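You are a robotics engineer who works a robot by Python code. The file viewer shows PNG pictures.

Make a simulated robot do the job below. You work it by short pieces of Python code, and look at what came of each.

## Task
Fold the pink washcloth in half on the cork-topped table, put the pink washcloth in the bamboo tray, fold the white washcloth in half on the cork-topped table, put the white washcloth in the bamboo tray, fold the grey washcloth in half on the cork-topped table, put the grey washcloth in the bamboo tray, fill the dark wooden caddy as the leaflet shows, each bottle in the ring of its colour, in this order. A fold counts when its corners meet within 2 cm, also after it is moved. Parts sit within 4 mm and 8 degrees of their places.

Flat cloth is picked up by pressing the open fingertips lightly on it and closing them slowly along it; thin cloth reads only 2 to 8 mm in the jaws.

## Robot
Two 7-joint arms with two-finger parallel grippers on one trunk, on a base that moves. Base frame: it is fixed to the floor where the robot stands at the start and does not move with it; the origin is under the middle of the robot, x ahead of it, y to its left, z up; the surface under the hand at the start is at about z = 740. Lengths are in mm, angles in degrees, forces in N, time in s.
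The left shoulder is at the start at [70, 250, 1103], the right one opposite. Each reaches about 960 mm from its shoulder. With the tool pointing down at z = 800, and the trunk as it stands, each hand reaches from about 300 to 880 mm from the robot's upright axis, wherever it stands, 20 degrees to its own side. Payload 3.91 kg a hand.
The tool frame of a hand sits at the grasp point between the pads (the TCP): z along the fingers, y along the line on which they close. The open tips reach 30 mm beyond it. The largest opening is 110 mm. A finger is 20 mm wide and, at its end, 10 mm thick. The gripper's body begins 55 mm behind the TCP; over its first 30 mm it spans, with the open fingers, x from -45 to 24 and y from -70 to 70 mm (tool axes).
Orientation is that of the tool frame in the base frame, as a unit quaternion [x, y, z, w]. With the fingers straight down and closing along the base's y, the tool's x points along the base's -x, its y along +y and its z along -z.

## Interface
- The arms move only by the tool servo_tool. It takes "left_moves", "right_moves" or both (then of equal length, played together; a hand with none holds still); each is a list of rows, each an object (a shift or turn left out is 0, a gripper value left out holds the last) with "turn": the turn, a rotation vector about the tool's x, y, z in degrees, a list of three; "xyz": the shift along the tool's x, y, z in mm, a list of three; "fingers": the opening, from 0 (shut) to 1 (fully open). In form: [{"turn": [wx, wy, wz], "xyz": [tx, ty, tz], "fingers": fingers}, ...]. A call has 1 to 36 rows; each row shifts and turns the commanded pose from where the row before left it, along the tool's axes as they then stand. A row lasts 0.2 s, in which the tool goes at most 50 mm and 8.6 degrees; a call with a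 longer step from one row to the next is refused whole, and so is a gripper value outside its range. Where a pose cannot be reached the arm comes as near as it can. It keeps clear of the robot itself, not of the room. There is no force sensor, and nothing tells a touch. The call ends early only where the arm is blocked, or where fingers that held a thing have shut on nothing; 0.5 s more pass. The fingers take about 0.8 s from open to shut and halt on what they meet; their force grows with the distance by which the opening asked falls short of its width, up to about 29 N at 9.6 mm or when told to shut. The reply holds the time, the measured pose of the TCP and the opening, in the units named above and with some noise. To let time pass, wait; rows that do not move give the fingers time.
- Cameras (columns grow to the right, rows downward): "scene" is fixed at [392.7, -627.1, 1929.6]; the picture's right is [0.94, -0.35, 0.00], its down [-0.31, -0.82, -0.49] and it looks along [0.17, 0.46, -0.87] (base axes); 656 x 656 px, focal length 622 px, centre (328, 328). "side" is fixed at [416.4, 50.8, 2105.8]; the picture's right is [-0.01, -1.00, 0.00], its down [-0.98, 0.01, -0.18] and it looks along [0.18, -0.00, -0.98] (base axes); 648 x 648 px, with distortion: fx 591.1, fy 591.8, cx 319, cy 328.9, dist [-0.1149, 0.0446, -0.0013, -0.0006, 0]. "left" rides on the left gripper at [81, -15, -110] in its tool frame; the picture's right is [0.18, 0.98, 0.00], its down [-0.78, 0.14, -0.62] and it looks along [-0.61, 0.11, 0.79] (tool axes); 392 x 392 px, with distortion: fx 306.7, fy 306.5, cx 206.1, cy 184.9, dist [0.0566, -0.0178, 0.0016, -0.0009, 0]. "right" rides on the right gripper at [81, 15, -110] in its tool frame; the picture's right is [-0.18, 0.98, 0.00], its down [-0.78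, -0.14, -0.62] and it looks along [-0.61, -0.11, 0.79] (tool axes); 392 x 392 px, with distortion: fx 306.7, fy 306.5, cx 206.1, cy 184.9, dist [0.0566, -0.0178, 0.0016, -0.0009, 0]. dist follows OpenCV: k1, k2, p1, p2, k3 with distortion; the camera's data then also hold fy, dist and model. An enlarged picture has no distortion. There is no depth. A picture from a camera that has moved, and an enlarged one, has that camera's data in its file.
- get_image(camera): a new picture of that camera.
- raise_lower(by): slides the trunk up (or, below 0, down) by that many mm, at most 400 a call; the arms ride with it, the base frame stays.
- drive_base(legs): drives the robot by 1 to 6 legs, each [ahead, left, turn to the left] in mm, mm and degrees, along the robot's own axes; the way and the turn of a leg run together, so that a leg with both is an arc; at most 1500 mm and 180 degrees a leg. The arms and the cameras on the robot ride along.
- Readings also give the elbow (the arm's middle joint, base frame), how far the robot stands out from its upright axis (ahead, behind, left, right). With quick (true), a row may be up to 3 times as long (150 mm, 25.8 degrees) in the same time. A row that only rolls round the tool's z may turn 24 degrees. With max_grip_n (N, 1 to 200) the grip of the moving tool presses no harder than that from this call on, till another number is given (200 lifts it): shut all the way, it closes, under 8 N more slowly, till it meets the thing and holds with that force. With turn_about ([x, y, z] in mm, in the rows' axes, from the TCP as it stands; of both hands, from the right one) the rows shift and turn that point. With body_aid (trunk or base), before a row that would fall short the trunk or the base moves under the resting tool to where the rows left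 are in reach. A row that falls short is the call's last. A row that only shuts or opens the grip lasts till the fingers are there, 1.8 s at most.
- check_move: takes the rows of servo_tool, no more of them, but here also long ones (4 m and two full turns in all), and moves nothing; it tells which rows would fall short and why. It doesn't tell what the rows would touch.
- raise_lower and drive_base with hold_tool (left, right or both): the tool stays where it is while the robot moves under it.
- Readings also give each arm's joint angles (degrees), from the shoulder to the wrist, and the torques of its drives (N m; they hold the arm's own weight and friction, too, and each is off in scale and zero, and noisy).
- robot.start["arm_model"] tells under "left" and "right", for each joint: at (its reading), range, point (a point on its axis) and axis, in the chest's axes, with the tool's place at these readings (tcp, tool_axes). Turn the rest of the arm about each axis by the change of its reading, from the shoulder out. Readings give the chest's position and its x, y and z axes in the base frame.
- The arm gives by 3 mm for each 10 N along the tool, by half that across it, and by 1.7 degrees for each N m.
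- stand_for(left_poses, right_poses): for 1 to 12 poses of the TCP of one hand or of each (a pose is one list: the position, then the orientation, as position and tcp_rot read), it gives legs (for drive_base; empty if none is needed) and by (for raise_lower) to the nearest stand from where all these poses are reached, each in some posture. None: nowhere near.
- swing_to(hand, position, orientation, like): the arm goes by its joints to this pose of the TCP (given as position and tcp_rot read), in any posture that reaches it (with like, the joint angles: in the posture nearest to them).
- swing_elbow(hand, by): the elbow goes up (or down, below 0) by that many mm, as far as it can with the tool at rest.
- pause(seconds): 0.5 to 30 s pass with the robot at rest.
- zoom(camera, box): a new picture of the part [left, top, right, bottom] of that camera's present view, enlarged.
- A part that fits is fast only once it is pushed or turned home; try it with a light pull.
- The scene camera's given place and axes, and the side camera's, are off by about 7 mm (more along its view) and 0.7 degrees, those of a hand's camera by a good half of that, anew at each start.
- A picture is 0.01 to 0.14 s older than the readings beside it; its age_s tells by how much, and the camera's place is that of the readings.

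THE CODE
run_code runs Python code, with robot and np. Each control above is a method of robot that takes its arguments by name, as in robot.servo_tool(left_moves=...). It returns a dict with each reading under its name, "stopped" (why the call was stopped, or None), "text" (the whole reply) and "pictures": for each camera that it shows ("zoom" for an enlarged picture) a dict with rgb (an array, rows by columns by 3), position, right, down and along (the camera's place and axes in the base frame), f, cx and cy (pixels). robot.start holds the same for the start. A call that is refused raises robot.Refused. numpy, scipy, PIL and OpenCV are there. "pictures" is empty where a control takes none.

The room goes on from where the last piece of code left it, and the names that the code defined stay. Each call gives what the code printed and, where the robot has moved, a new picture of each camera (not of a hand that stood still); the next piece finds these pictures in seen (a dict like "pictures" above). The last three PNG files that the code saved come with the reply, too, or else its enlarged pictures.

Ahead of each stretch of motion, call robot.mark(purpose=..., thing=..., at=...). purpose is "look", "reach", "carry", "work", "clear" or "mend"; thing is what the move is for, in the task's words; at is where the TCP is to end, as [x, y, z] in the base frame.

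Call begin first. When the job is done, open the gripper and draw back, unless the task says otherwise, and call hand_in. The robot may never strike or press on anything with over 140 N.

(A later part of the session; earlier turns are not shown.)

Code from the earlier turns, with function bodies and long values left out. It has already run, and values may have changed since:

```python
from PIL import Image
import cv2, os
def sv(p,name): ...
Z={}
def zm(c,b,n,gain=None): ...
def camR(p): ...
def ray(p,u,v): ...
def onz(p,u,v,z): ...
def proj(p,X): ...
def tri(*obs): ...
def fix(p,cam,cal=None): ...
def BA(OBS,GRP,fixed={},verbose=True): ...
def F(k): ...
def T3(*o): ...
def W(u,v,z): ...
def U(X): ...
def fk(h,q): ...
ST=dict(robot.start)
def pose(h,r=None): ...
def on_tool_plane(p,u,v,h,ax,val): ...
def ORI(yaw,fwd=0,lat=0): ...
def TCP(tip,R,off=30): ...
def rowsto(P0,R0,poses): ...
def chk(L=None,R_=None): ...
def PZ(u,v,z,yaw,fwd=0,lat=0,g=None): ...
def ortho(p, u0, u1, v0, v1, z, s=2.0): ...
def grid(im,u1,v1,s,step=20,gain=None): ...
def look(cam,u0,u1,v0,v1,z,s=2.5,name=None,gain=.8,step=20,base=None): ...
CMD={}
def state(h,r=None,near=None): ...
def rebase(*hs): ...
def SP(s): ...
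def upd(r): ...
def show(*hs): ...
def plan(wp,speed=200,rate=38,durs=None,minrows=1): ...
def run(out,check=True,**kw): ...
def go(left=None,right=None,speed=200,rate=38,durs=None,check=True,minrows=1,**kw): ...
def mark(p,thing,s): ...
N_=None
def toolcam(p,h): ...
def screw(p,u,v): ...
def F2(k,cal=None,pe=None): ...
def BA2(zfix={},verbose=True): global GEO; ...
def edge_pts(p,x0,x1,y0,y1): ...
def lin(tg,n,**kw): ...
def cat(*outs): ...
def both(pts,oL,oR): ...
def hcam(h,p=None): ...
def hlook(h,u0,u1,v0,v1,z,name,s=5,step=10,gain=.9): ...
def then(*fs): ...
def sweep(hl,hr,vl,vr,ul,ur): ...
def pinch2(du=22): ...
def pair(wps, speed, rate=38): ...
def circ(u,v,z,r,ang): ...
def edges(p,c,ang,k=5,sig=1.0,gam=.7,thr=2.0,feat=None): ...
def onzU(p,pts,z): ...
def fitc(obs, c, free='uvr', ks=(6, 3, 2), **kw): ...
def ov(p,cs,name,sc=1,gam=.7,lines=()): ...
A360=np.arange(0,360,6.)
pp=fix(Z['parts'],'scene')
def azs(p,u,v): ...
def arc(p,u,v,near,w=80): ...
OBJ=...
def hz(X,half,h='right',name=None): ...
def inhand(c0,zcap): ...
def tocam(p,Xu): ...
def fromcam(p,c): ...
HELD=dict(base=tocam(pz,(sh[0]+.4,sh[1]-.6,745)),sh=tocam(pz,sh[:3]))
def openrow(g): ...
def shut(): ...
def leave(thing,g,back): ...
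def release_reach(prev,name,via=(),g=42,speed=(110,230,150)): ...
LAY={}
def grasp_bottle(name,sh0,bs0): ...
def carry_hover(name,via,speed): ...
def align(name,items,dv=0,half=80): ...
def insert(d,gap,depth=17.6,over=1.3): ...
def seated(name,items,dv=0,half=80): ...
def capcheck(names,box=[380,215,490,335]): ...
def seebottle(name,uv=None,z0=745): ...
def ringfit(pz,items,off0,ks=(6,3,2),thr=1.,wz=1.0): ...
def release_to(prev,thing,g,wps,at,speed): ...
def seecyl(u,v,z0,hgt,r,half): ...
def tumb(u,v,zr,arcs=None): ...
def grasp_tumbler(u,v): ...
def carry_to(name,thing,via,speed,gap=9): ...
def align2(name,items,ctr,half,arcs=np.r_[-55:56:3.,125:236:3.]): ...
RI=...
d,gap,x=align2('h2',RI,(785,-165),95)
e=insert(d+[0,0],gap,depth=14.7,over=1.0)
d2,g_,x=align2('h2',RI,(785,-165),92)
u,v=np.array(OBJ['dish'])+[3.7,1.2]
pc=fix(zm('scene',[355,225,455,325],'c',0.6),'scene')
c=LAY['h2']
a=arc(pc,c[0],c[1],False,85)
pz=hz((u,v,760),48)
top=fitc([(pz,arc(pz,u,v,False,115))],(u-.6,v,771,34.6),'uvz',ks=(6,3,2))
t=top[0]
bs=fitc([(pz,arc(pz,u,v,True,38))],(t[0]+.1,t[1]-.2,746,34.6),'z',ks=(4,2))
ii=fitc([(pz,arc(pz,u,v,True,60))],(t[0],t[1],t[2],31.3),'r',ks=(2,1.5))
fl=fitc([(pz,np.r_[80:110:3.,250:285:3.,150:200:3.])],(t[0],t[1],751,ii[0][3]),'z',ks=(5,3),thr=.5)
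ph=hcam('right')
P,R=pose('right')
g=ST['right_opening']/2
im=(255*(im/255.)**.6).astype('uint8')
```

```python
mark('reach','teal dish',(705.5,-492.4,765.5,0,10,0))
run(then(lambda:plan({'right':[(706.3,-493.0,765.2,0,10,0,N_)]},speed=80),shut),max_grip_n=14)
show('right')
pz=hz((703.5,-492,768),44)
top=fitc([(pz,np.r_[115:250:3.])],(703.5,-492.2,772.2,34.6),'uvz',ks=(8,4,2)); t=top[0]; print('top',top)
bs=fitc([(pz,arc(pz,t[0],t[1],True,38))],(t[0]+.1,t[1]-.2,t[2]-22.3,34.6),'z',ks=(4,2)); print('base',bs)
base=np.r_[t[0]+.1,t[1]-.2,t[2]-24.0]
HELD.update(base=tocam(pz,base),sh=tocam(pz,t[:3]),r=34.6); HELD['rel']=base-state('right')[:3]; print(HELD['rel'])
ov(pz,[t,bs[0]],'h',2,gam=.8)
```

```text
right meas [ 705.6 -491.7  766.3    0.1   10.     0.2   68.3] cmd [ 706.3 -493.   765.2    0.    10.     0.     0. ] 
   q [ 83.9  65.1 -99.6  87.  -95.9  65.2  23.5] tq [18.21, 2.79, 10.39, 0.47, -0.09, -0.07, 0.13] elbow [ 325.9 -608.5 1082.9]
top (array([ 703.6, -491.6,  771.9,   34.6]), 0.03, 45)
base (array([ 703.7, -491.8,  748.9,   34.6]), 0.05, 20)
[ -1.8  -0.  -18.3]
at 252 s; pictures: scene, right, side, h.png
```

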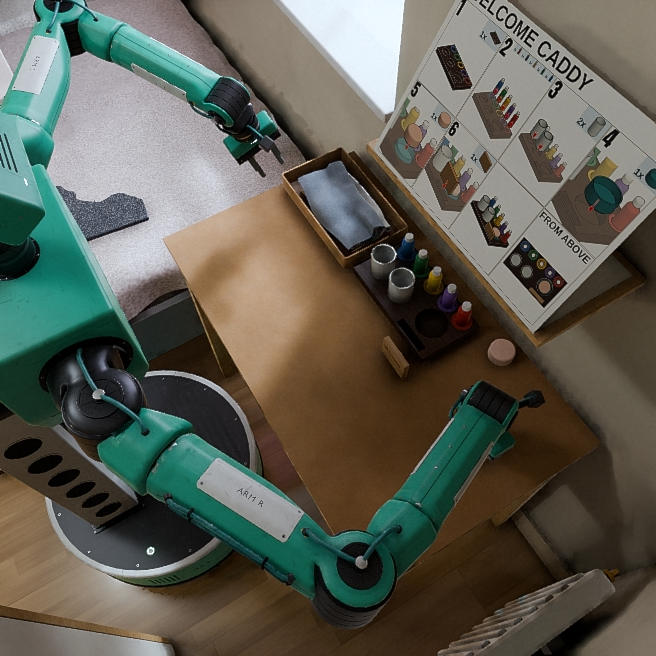

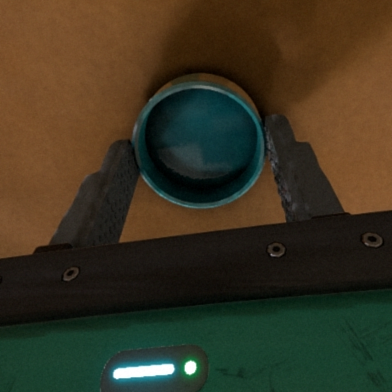

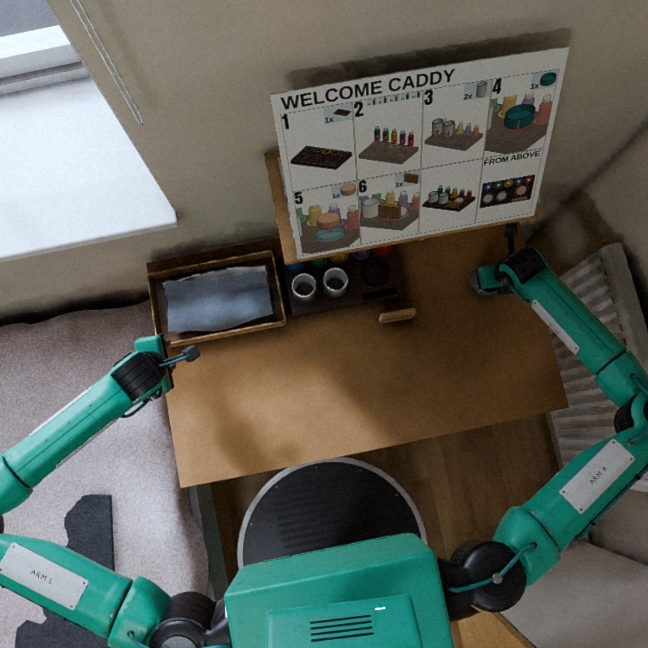

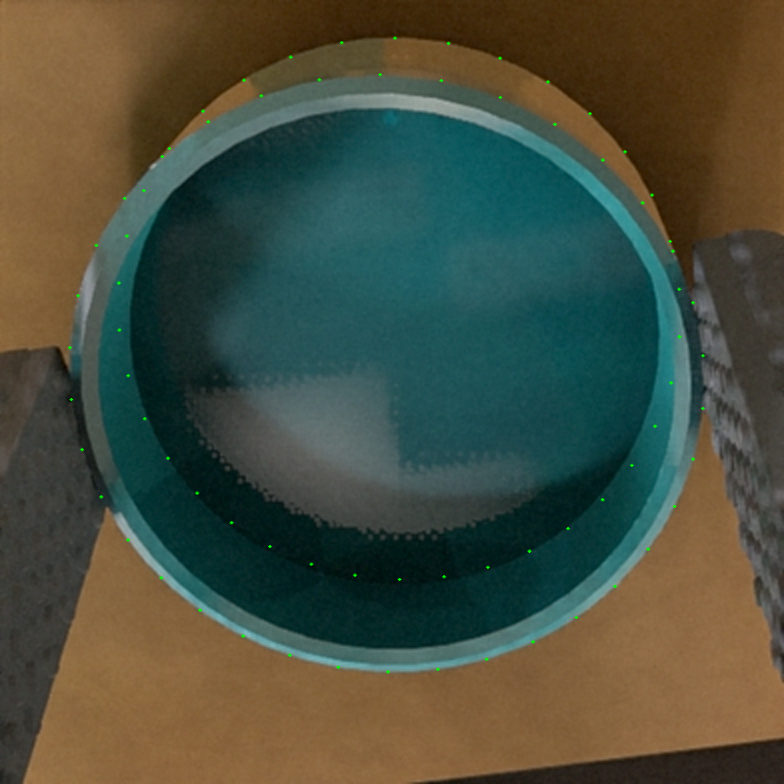

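```python
ROFF=np.array([3.8,.0,770.8])
t=LAY['h3'][:2]+ROFF[:2]-HELD['rel'][:2]+[0,-1.0]; zh=ROFF[2]+9-HELD['rel'][2]
mark('carry','teal dish',(t[0],t[1],zh-25,0,10,0))
go(right=[(710,-486,786,N_,N_,N_,N_),(752,-380,805,N_,N_,N_,N_),(767,-275,804,N_,N_,N_,N_),(t[0],t[1],zh,N_,N_,N_,N_)],speed=[60,150,170,90]); show('right')
RI=[('purple',22.5,np.r_[90:140:3.,220:270:3.]),('red',22.5,np.r_[90:150:3.,230:280:3.]),('yellow',22.5,np.r_[170:260:3.])]
d,gap,x=align2('h3',RI,(795,-225),75,arcs=np.r_[115:250:3.,-50:50:3.])
zm('scene',[395,285,475,365],'c',0.6)
```

```text
right meas [ 773.2 -231.4  798.7    0.1   10.1    0.1   68.3] cmd [ 773.9 -231.9  798.1    0.    10.     0.     0. ] 
   q [ 87.2  38.  -98.8  84.9 -99.2  72.4  48.9] tq [24.27, 0.46, 11.1, 0.73, -0.13, -0.2, 0.02] elbow [ 467.8 -484.2 1087.1]
ring off [  3.1   0.2 770.1] 0.1 [23, 34, 29] | slip [-0.1  0.1] | base [ 771.5 -231.5  780.5] correction [-0.1  0.8] gap 10.34916116436284
at 256 s; pictures: scene, right, side, h.png, c.png
```

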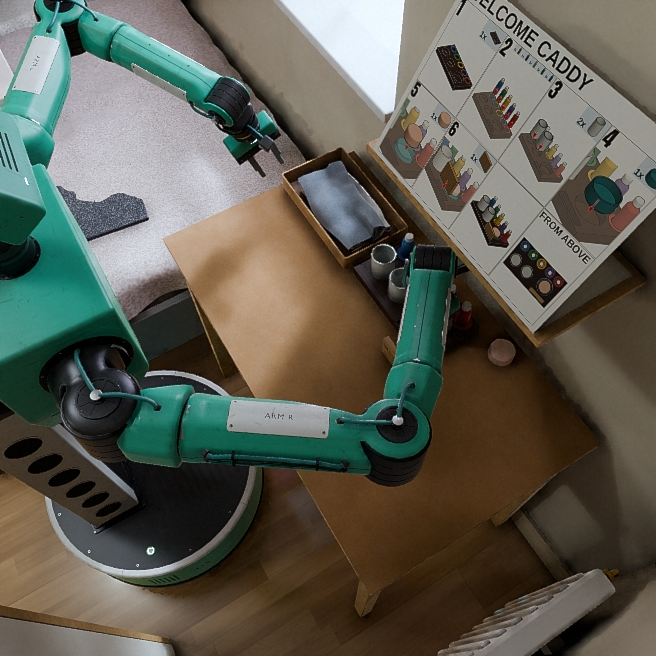

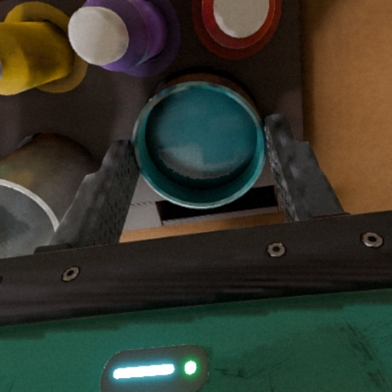

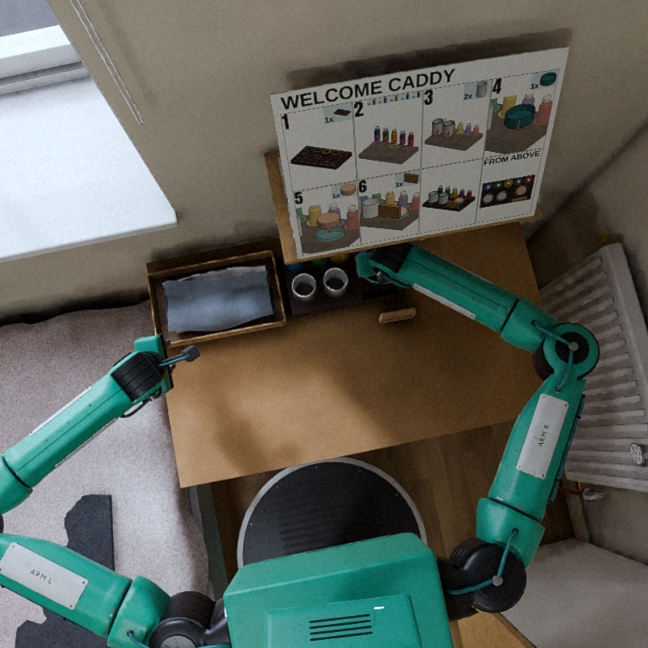

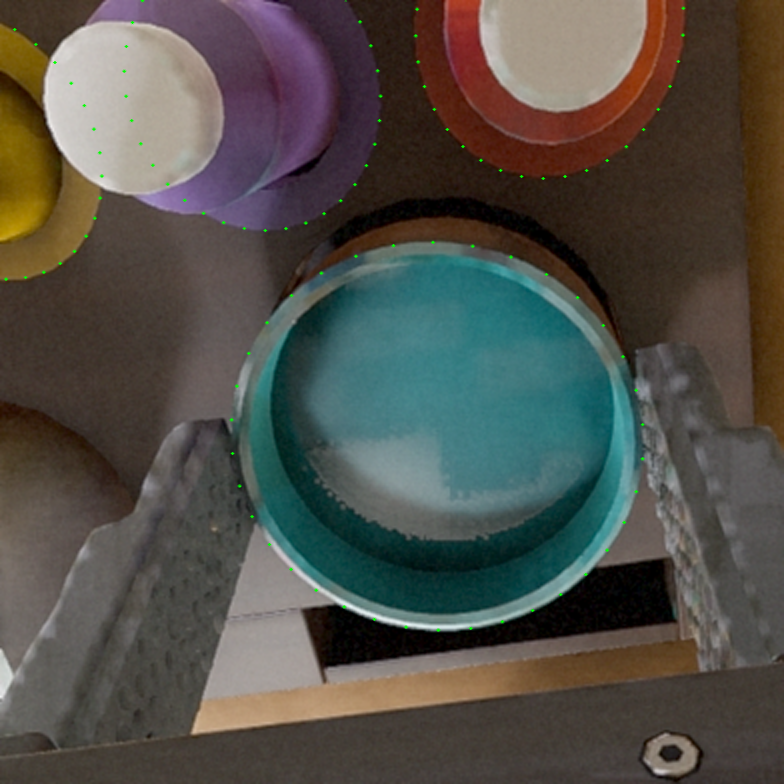

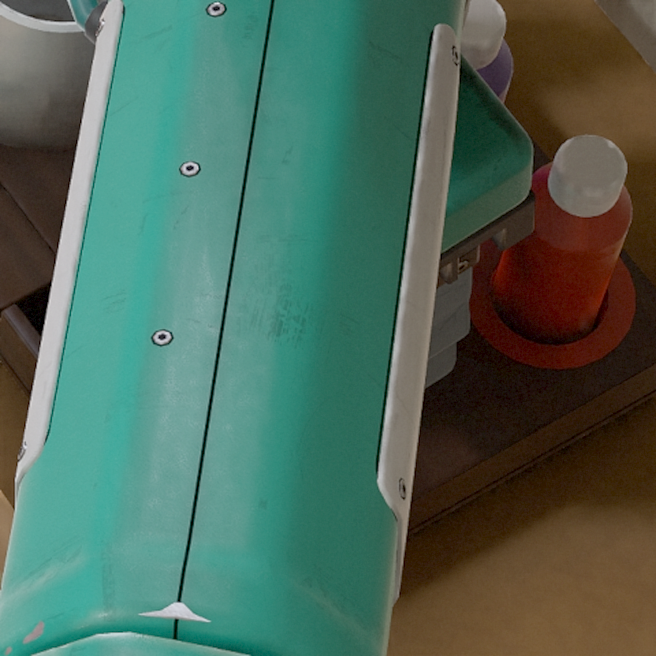

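```python
pz=hz((790,-231,775),45)
hf=fitc([(pz,np.r_[-60:55:3.])],(771.3,-230.8,770.1,36.3),'uv',ks=(3,2),thr=.7); b=fromcam(pz,HELD['base'])
bf=fitc([(pz,np.r_[-50:35:3.])],(b[0],b[1],b[2]+1,34.6),'uv',ks=(3,2),thr=.7); print(hf,bf,b)
dd=hf[0][:2]-b[:2]; print(dd)
assert np.abs(dd-d).max()<1
e=insert((d+dd)/2,gap,depth=14.4,over=1.0)
d2,g_,x=align2('h3',RI,(795,-225),72,arcs=np.r_[115:250:3.,-50:50:3.])
```

```text
(array([ 771.8, -231.1,  770.1,   36.3]), 0.11, 29) (array([ 771.5, -231.4,  781.5,   34.6]), 0.04, 29) [ 771.5 -231.5  780.5]
[0.3 0.4]
right meas [ 773.5 -230.9  774.8    0.2   10.2    0.1   68.3] cmd [ 774.  -231.4  772.4    0.    10.     0.     0. ] 
   q [  85.2   37.4  -99.3   83.9 -100.6   70.4   49. ] tq [21.62, 0.96, 8.26, 0.74, 0.05, -0.12, 0.18] elbow [ 469.4 -481.7 1075. ]
above expected seat 0.9
ring off [  3.2   0.8 770.3] 0.13 [27, 34, 24] | slip [0.  0.1] | base [ 771.8 -230.8  756.5] correction [-0.4  0.6] gap -13.820127712254248
at 257 s; pictures: scene, right, side, h.png
```

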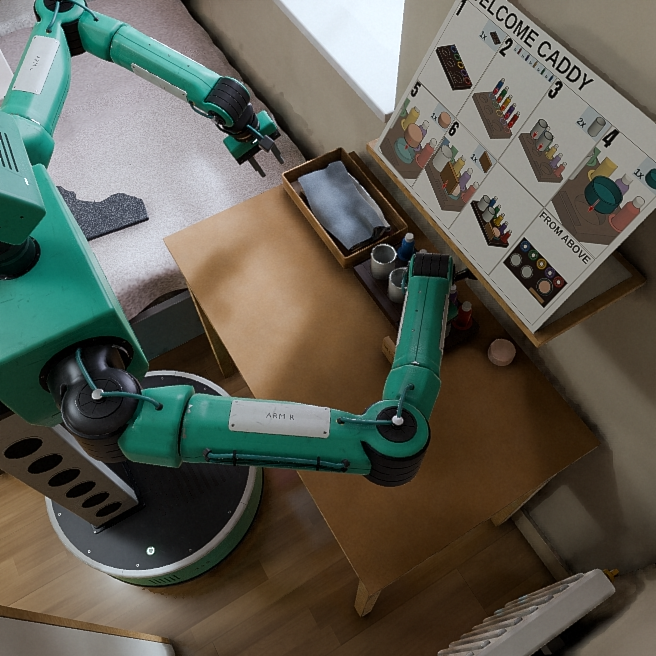

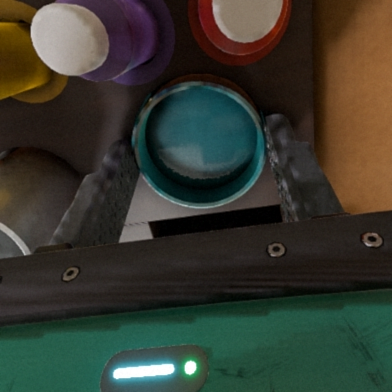

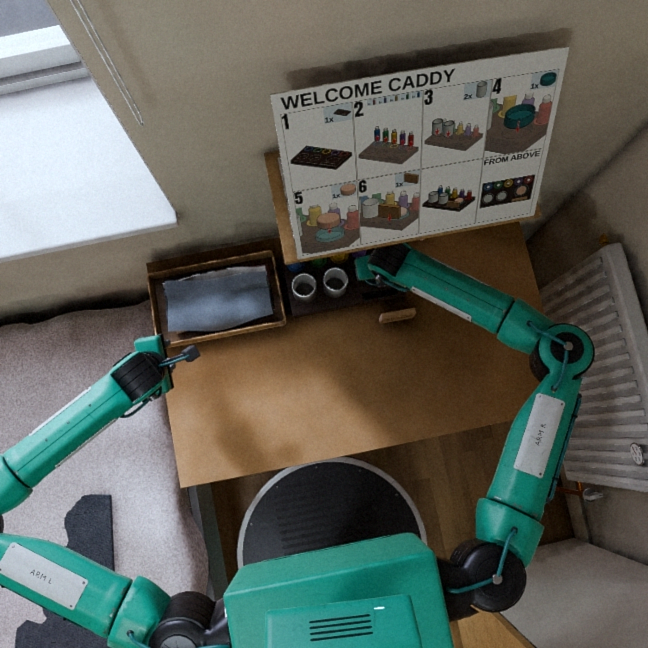

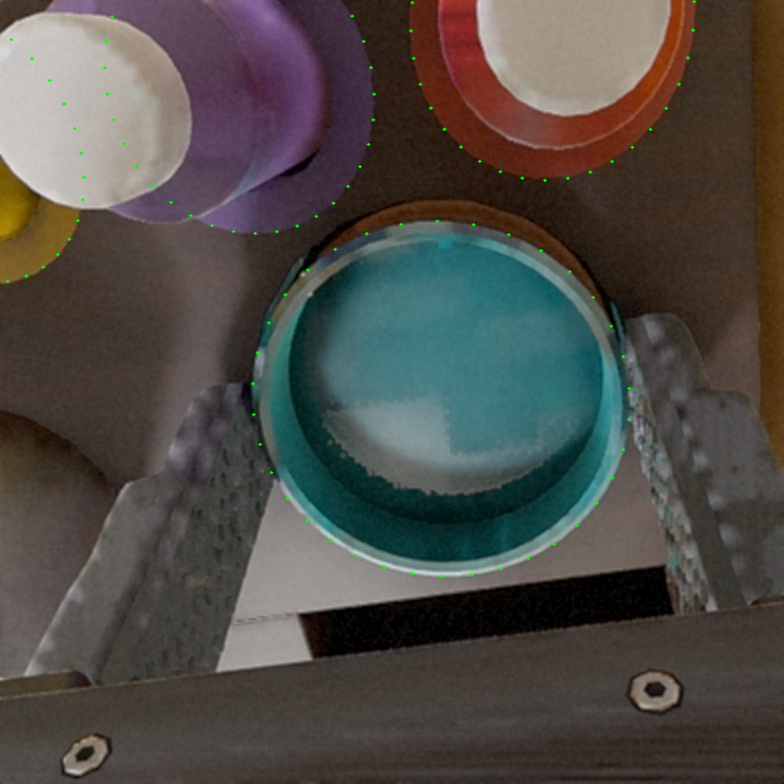

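```python
c=CMD['right'].copy(); u,v=np.array(OBJ['soap'])+[3.7,.6]
mark('clear','teal dish',(c[0]-4,c[1]-3,800,0,12,0))
run(then(lambda:lin({'right':(N_,N_,c[2]+2.2,N_,N_,N_,80)},1),lambda:lin({'right':(N_,N_,c[2]+2.6,N_,N_,N_,80)},1)))
mark('reach','soap',(u+5.7,v,768,0,30,0))
go(right=[(c[0]-4,c[1]-3,800,0,12,0,N_),(775,-322,817,0,23,0,76),(800,-355,819,0,28,0,74),(u+5.7-24,v-.5,812,0,30,0,74)],speed=[70,160,140,110]); show('right')
pc=fix(zm('scene',[395,285,475,365],'c',0.6),'scene'); c=LAY['h3']
print('dish rim',fitc([(pc,arc(pc,c[0],c[1],False,85))],(c[0],c[1],773,34.6),'z',ks=(4,2)),fitc([(pc,arc(pc,c[0],c[1],False,85))],(c[0],c[1],773,34.6),'uv',ks=(4,2)))
pz=hz((u,v,765),38); ov(pz,[(u,v,770,27.1),(u,v,750,27.1)],'h',2,gam=1)
```

```text
right meas [ 843.3 -359.8  812.3    0.1   29.7   -0.    75. ] cmd [ 843.6 -360.   812.     0.    30.     0.    74. ] 
   q [  85.9   48.9  -98.7   82.3 -111.    54.    41.6] tq [22.61, 2.01, 10.24, 0.82, -0.34, -0.41, 0.21] elbow [ 416.9 -542.7 1083.9]
dish rim (array([ 768.2, -231. ,  773.5,   34.6]), 0.04, 33) (array([ 768.4, -230.7,  773. ,   34.6]), 0.07, 32)
at 260 s; pictures: scene, right, side, c.png, h.png
```

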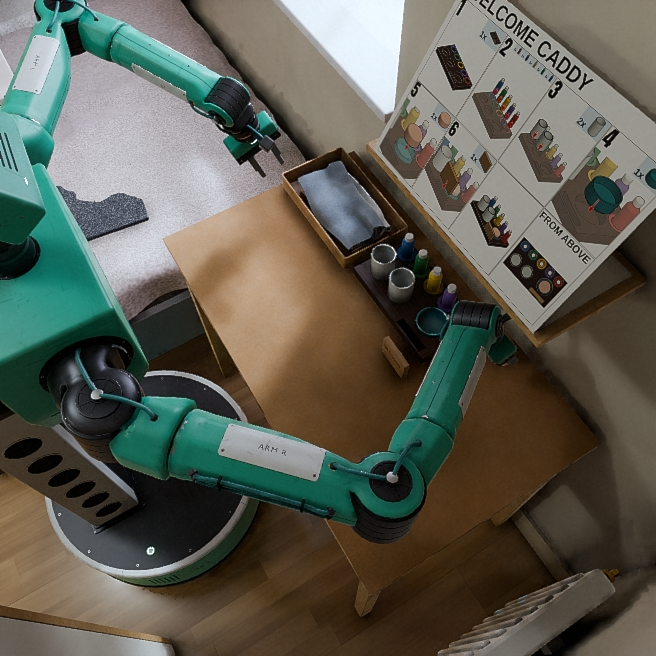

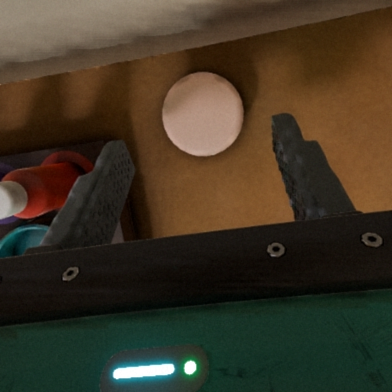

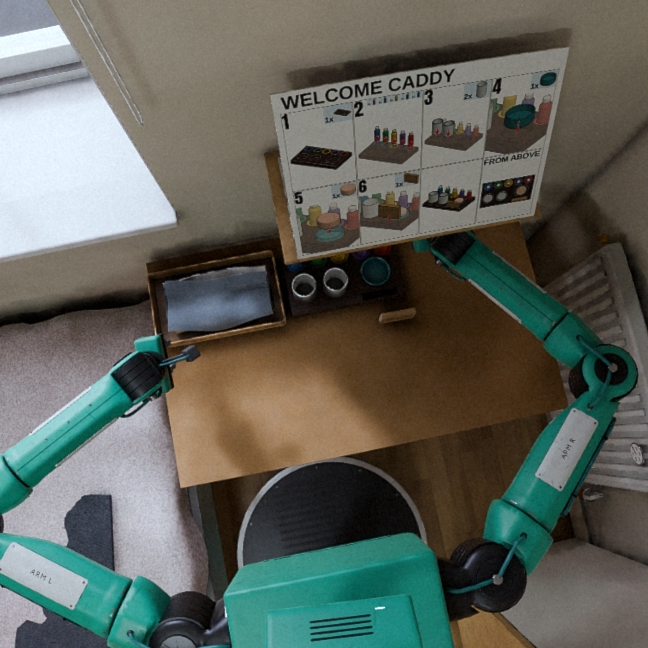

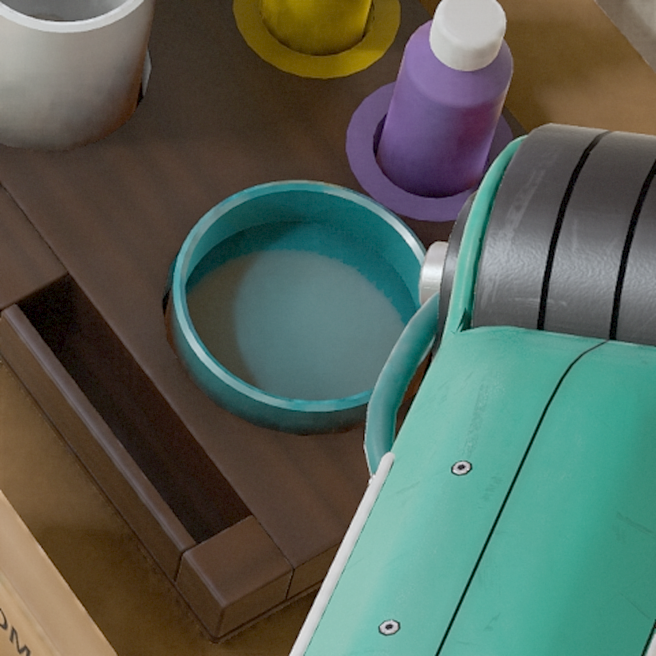

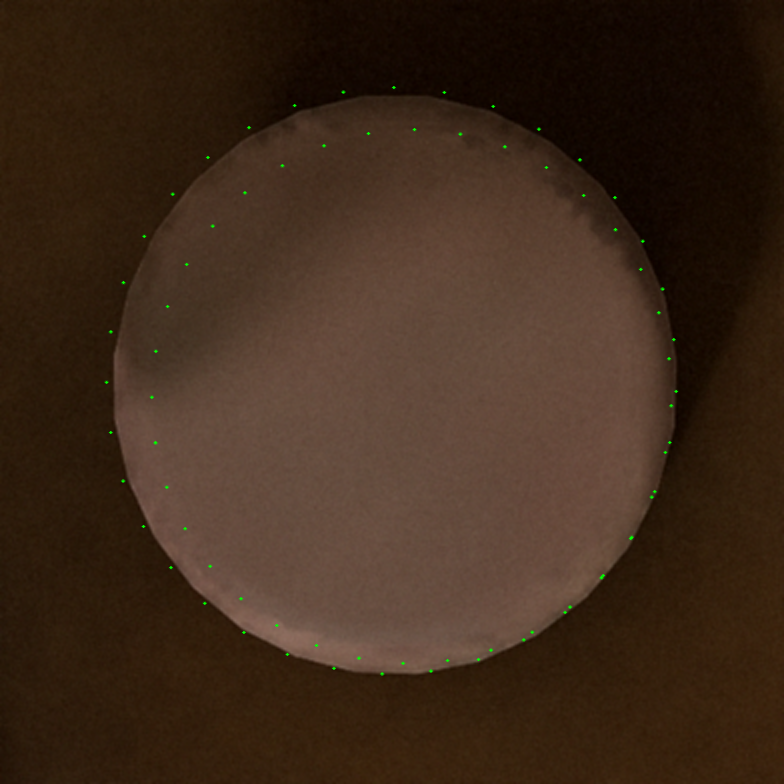

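```python
top=fitc([(pz,np.r_[-50:150:3.])],(u,v,767,27.1),'uvz',ks=(8,4,2)); print('soap top',top)
top2=fitc([(pz,A360)],top[0],'uvz',ks=(3,2)); print(top2)
c=LAY['h3']
for z in (753,756,759): print('dish floor',fitc([(pc,np.r_[40:130:3.])],(c[0]+.1,c[1]+.1,z,31.4),'z',ks=(4,2),thr=.5))
a=ov(pc,[(c[0]+.1,c[1]+.1,754,31.4),(c[0]+.1,c[1]+.1,773.3,31.4)],None,2,gam=.7)
ps_=zm('scene',[484,335,520,371],'tmp',0.7)
Image.fromarray(a[300:900,280:920]).save('c.png')
pq=hz((900,-400,760),70); Image.fromarray(cv2.resize((255*(np.asarray(pq['rgb'])/255.)**.6).astype('uint8'),None,fx=2,fy=2)).save('h.png')
ph=hcam('right'); print('table far edge',U(onz(ph,100,67,748)),U(onz(ph,330,20,748)))
```

```text
soap top (array([ 861.9, -359.4,  767. ,   27.1]), 0.04, 67)
(array([ 861.8, -359.6,  767.4,   27.1]), 0.04, 60)
dish floor (array([ 768.3, -230.9,  752.7,   31.4]), 0.2, 17)
dish floor (array([ 768.3, -230.9,  757.5,   31.4]), 0.04, 29)
dish floor (array([ 768.3, -230.9,  757.5,   31.4]), 0.06, 28)
table far edge [ 908.4 -289.3  748. ] [ 910.  -450.9  748. ]
at 260 s; pictures: tmp.png, c.png, h.png
```

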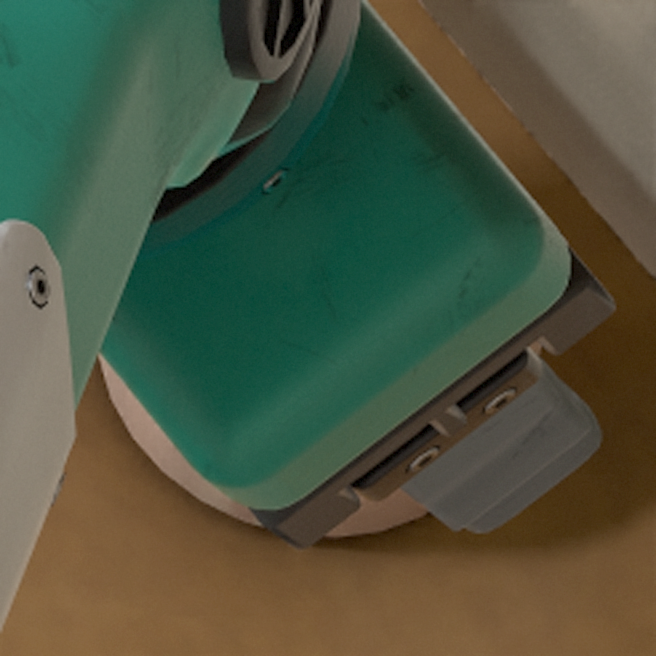

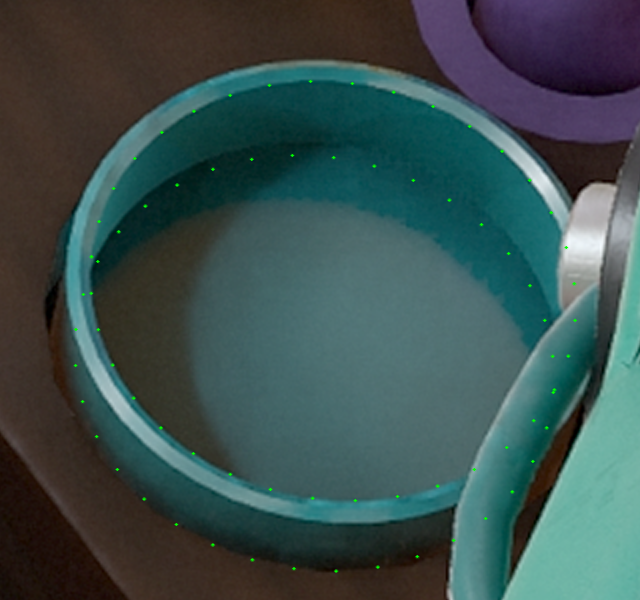

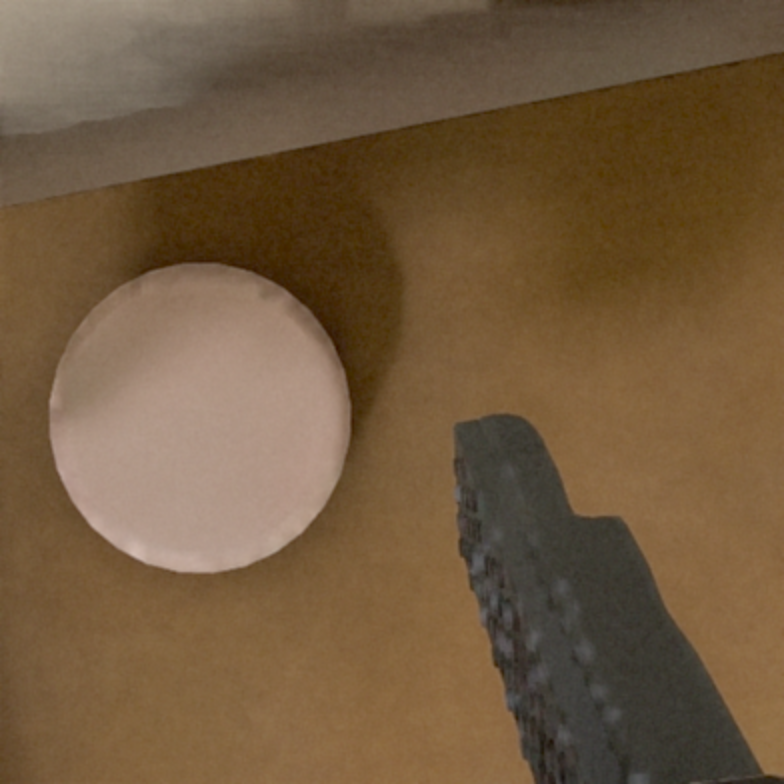

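```python
mark('reach','soap',(867.6,-359.5,766,0,30,0))
run(then(lambda:plan({'right':[(867.8,-360.2,765.4,0,30,0,N_)]},speed=75),shut),max_grip_n=12)
show('right')
pz=hz((862,-359.3,767),36)
top=fitc([(pz,np.r_[-50:56:3.,125:232:3.])],(861.85,-359.2,767.2,27.1),'uvz',ks=(8,4,2)); t=top[0]; print('top',top)
base=np.r_[t[0]+.1,t[1]-.1,748.]
HELD.update(base=tocam(pz,base),sh=tocam(pz,t[:3]),r=27.1); HELD['rel']=base-state('right')[:3]; print(HELD['rel'])
ov(pz,[t],'h',2,gam=.8)
```

```text
right meas [ 867.6 -359.9  766.1    0.1   30.1    0.2   50.4] cmd [ 867.8 -360.2  765.4    0.    30.     0.     0. ] 
   q [  81.4   44.7  -98.5   74.2 -111.3   49.2   39.3] tq [23.82, 2.36, 9.29, 0.71, -0.19, -0.35, 0.09] elbow [ 435.4 -520.7 1060.1]
top (array([ 861.9, -359.4,  767.7,   27.1]), 0.04, 72)
[ -5.6   0.5 -18.1]
at 263 s; pictures: scene, right, side, h.png
```

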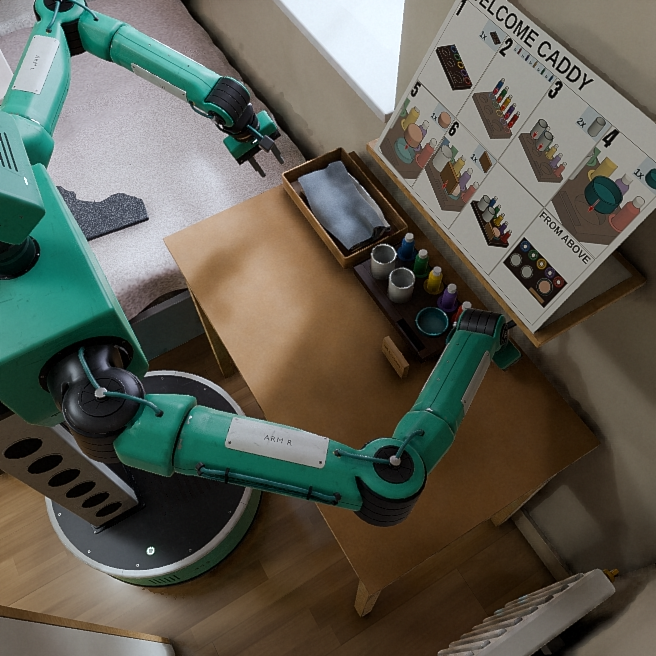

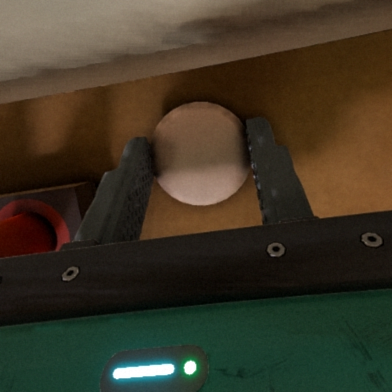

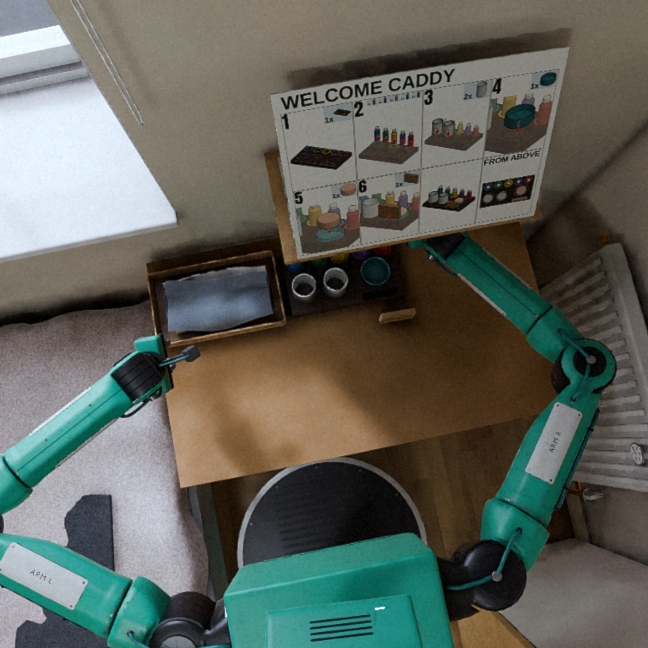

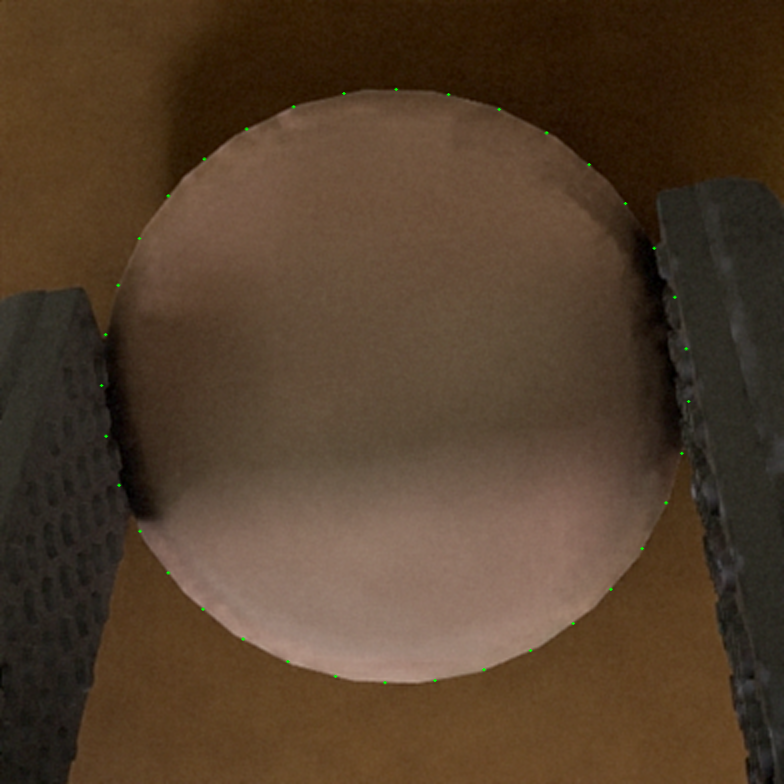

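```python
mark('carry','soap',(777.5,-231.5,786,0,30,0))
go(right=[(860,-360,782,N_,N_,N_,N_)],speed=45); show('right')
s=fromcam(hcam('right'),HELD['sh']); pz=hz(s,36); s=fromcam(pz,HELD['sh'])
top=fitc([(pz,np.r_[-50:56:3.,125:232:3.])],(*s,27.1),'uvz',ks=(12,6,3,2)); print('pred',s,'now',top)
ov(pz,[top[0]],'h',2,gam=.8)
zm('scene',[480,325,530,375],'c',0.7)
```

```text
right meas [ 859.4 -359.5  782.2    0.1   30.1    0.2   50.4] cmd [ 860. -360.  782.    0.   30.    0.    0.] 
   q [  82.7   46.3  -98.1   77.2 -111.6   51.    40.2] tq [23.51, 1.04, 9.8, 0.2, -0.24, -0.52, 0.09] elbow [ 428.7 -529.5 1066.8]
pred [ 853.7 -358.9  784.2] now (array([ 853.7, -358.9,  784.2,   27.1]), 0.05, 72)
at 264 s; pictures: scene, right, side, h.png, c.png
```

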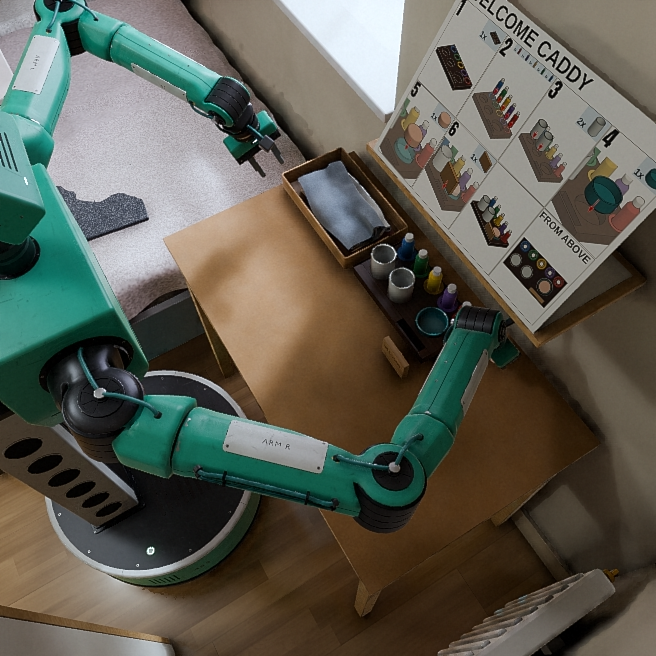

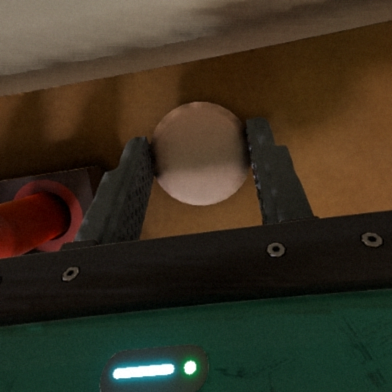

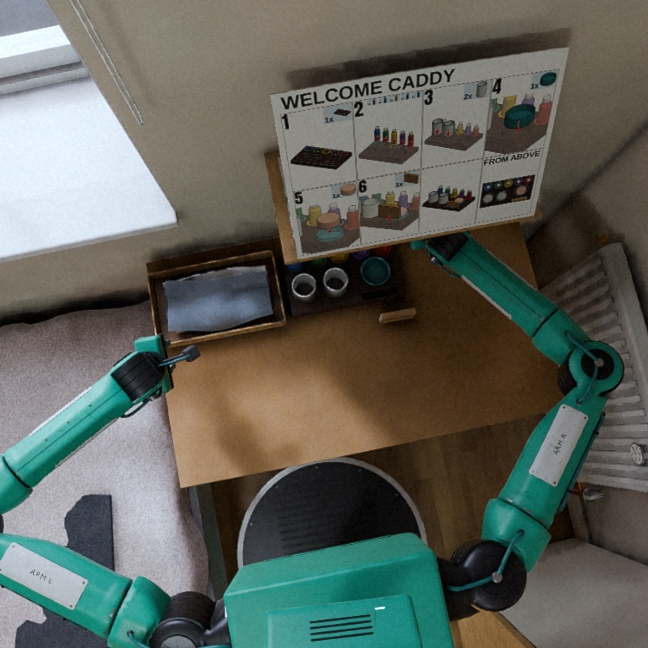

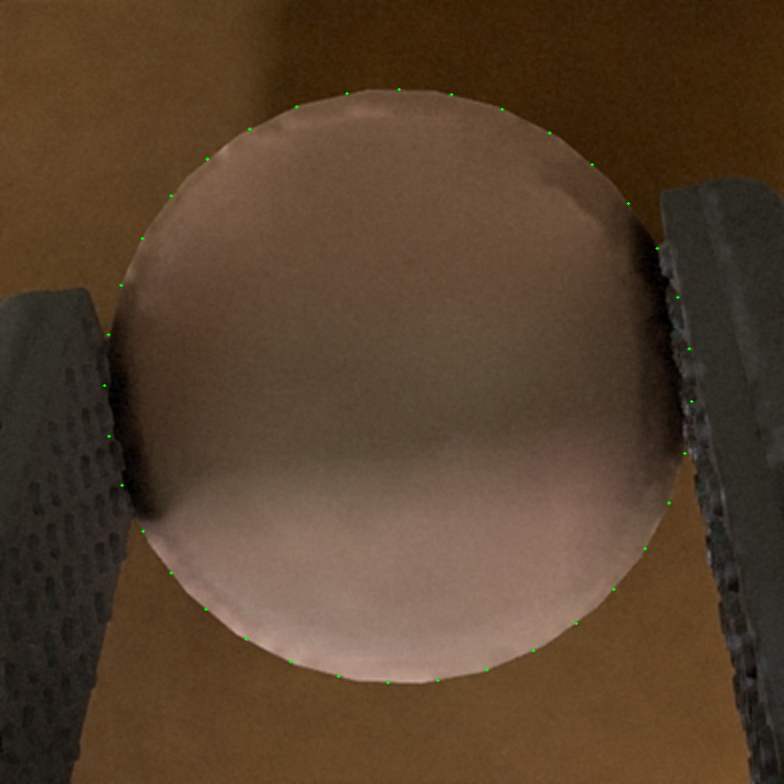

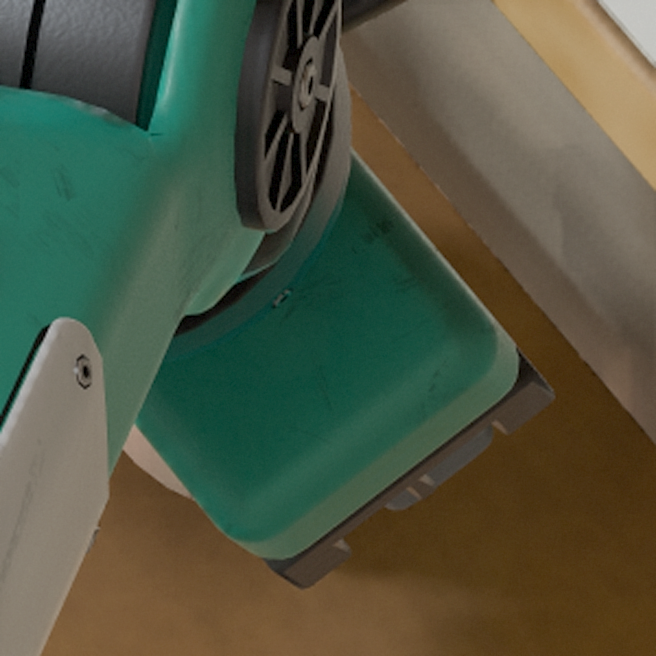

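```python
ROFF=np.array([3.8,.3,770.7])
t=LAY['h3'][:2]+ROFF[:2]-HELD['rel'][:2]+[0,-.8]
go(right=[(808,-352,805,N_,N_,N_,N_),(778,-305,810,N_,N_,N_,N_),(t[0],t[1],805,N_,N_,N_,N_)],speed=[110,120,110]); show('right')
RI=[('purple',22.5,np.r_[110:260:3.]),('red',22.5,np.r_[100:240:3.])]
d,gap,x=align2('h3',RI,(795,-231),62,arcs=np.r_[-50:56:3.,125:232:3.])
pz=hz((772,-231,790),46)
rim=fitc([(pz,np.r_[-62:55:3.,130:232:3.])],(768.3+x[0],-230.9+x[1],x[2]+9.4,34.6),'uvz',ks=(4,2)); print('rim',rim,'base',fromcam(pz,HELD['base']))
ov(pz,[rim[0]],'c',2,gam=.7)
```

```text
right meas [ 777.2 -230.8  805.8    0.1   30.    -0.1   50.4] cmd [ 777.6 -231.9  805.     0.    30.     0.     0. ] 
   q [  85.3   43.9  -99.5   98.7 -123.3   62.5   65. ] tq [22.22, -0.06, 11.36, 0.92, -0.42, -0.39, 0.08] elbow [ 441.3 -516.8 1078.2]
ring off [  4.    0.5 770.7] 0.08 [50, 47] | slip [ 0. -0.] | base [ 771.7 -230.4  788.1] correction [ 0.5 -0.1] gap 17.382389651953076
rim (array([ 772.1, -230.7,  780.2,   34.6]), 0.04, 63) base [ 771.7 -230.4  788.1]
at 267 s; pictures: scene, right, side, h.png, c.png
```

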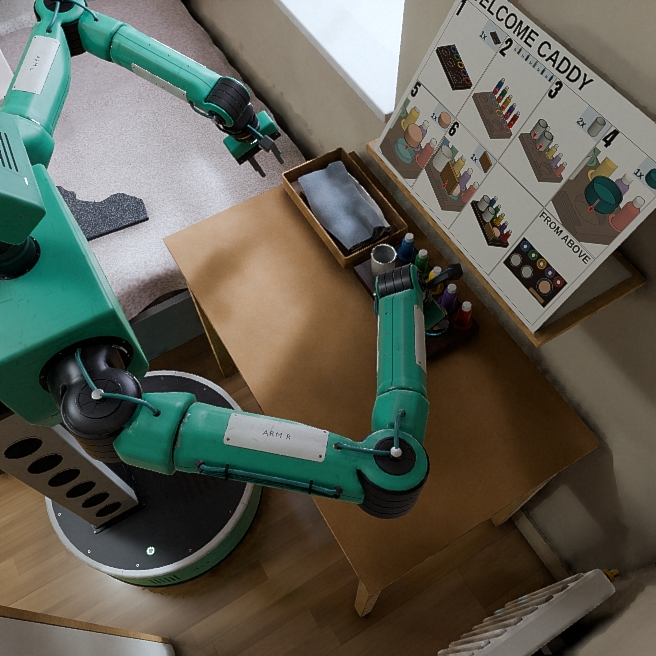

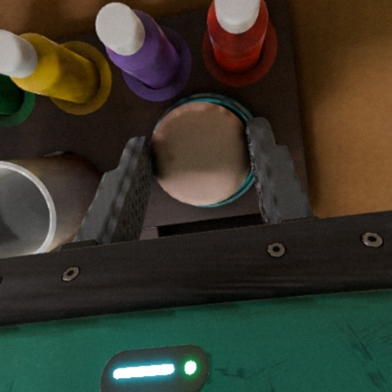

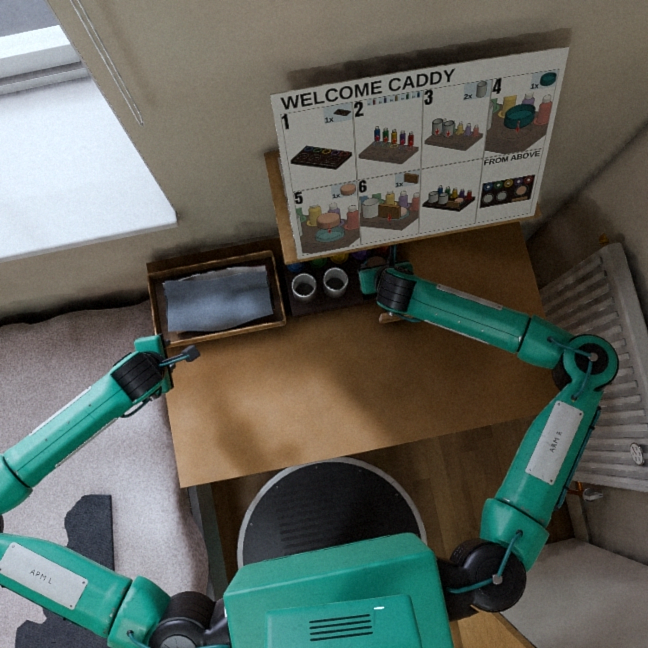

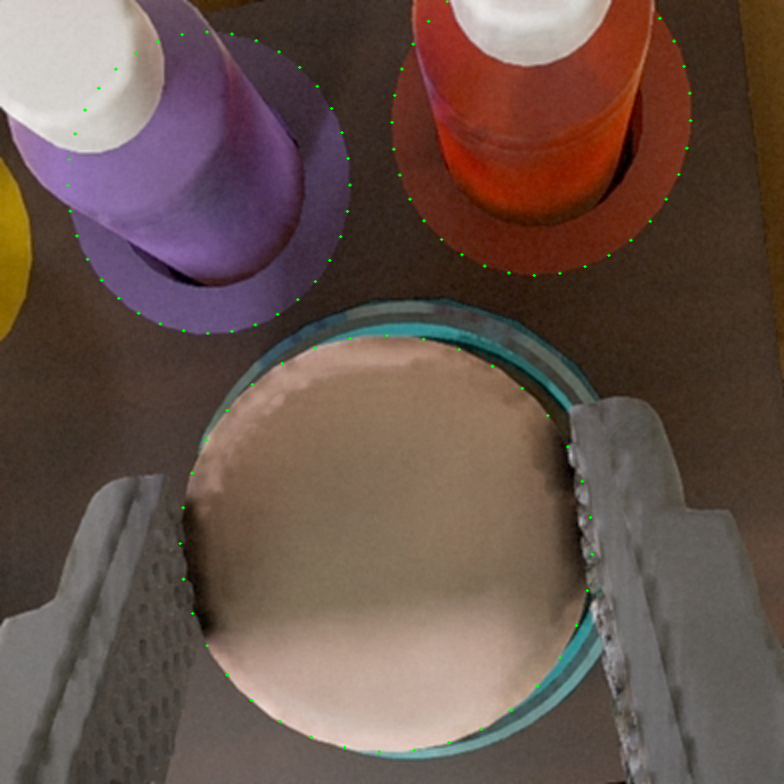

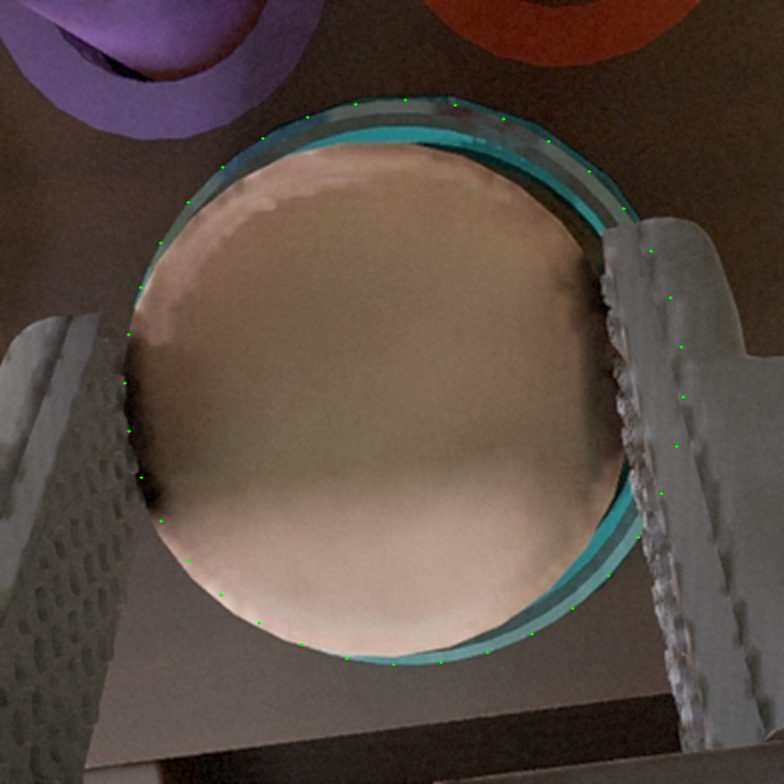

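```python
c=CMD['right'].copy()
go(right=[(c[0]+.5,c[1]-.2,785.0,N_,N_,N_,N_)],speed=30); show('right')
d,gap,x=align2('h3',RI,(795,-231),62,arcs=np.r_[-50:56:3.,125:232:3.])
assert np.abs(d).max()<1.6
c=CMD['right'].copy()
release_to('soap','wooden card',63,[(c[0]-17,c[1]-1,815,0,30,0,N_),(700,-250,838,0,30,0,90),(638,-259.8,830,0,30,0,96)],(664,-259.5,781,0,30,0),[70,140,130])
pc=fix(zm('scene',[395,285,475,365],'c',0.6),'scene')
pz=hz((658,-259.5,795),52); Z['card2']=pz
Image.fromarray(cv2.resize((255*(np.asarray(pz['rgb'])/255.)**.7).astype('uint8'),None,fx=2,fy=2,interpolation=cv2.INTER_CUBIC)).save('h.png')
```

```text
right meas [ 777.8 -231.4  785.6    0.2   30.    -0.    50.4] cmd [ 778.1 -232.1  785.     0.    30.     0.     0. ] 
   q [  83.4   43.5  -99.9   97.6 -125.    61.1   65.5] tq [22.28, 1.02, 10.43, 1.61, -0.59, -0.22, 0.13] elbow [ 442.7 -515.1 1068. ]
ring off [  4.    0.3 770.5] 0.08 [50, 47] | slip [0. 0.] | base [ 772.3 -231.1  767.6] correction [-0.1  0.4] gap -2.968119455120018
right meas [ 637.7 -259.2  829.8   -0.    29.9    0.2   96.6] cmd [ 638.  -259.8  830.     0.    30.     0.    96. ] 
   q [  86.3   59.  -100.3  125.  -128.8   69.8   74.6] tq [16.89, 1.02, 9.13, 1.21, -0.41, -0.03, 0.05] elbow [ 362.9 -586.2 1089. ]
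at 271 s; pictures: scene, right, side, c.png, h.png
```

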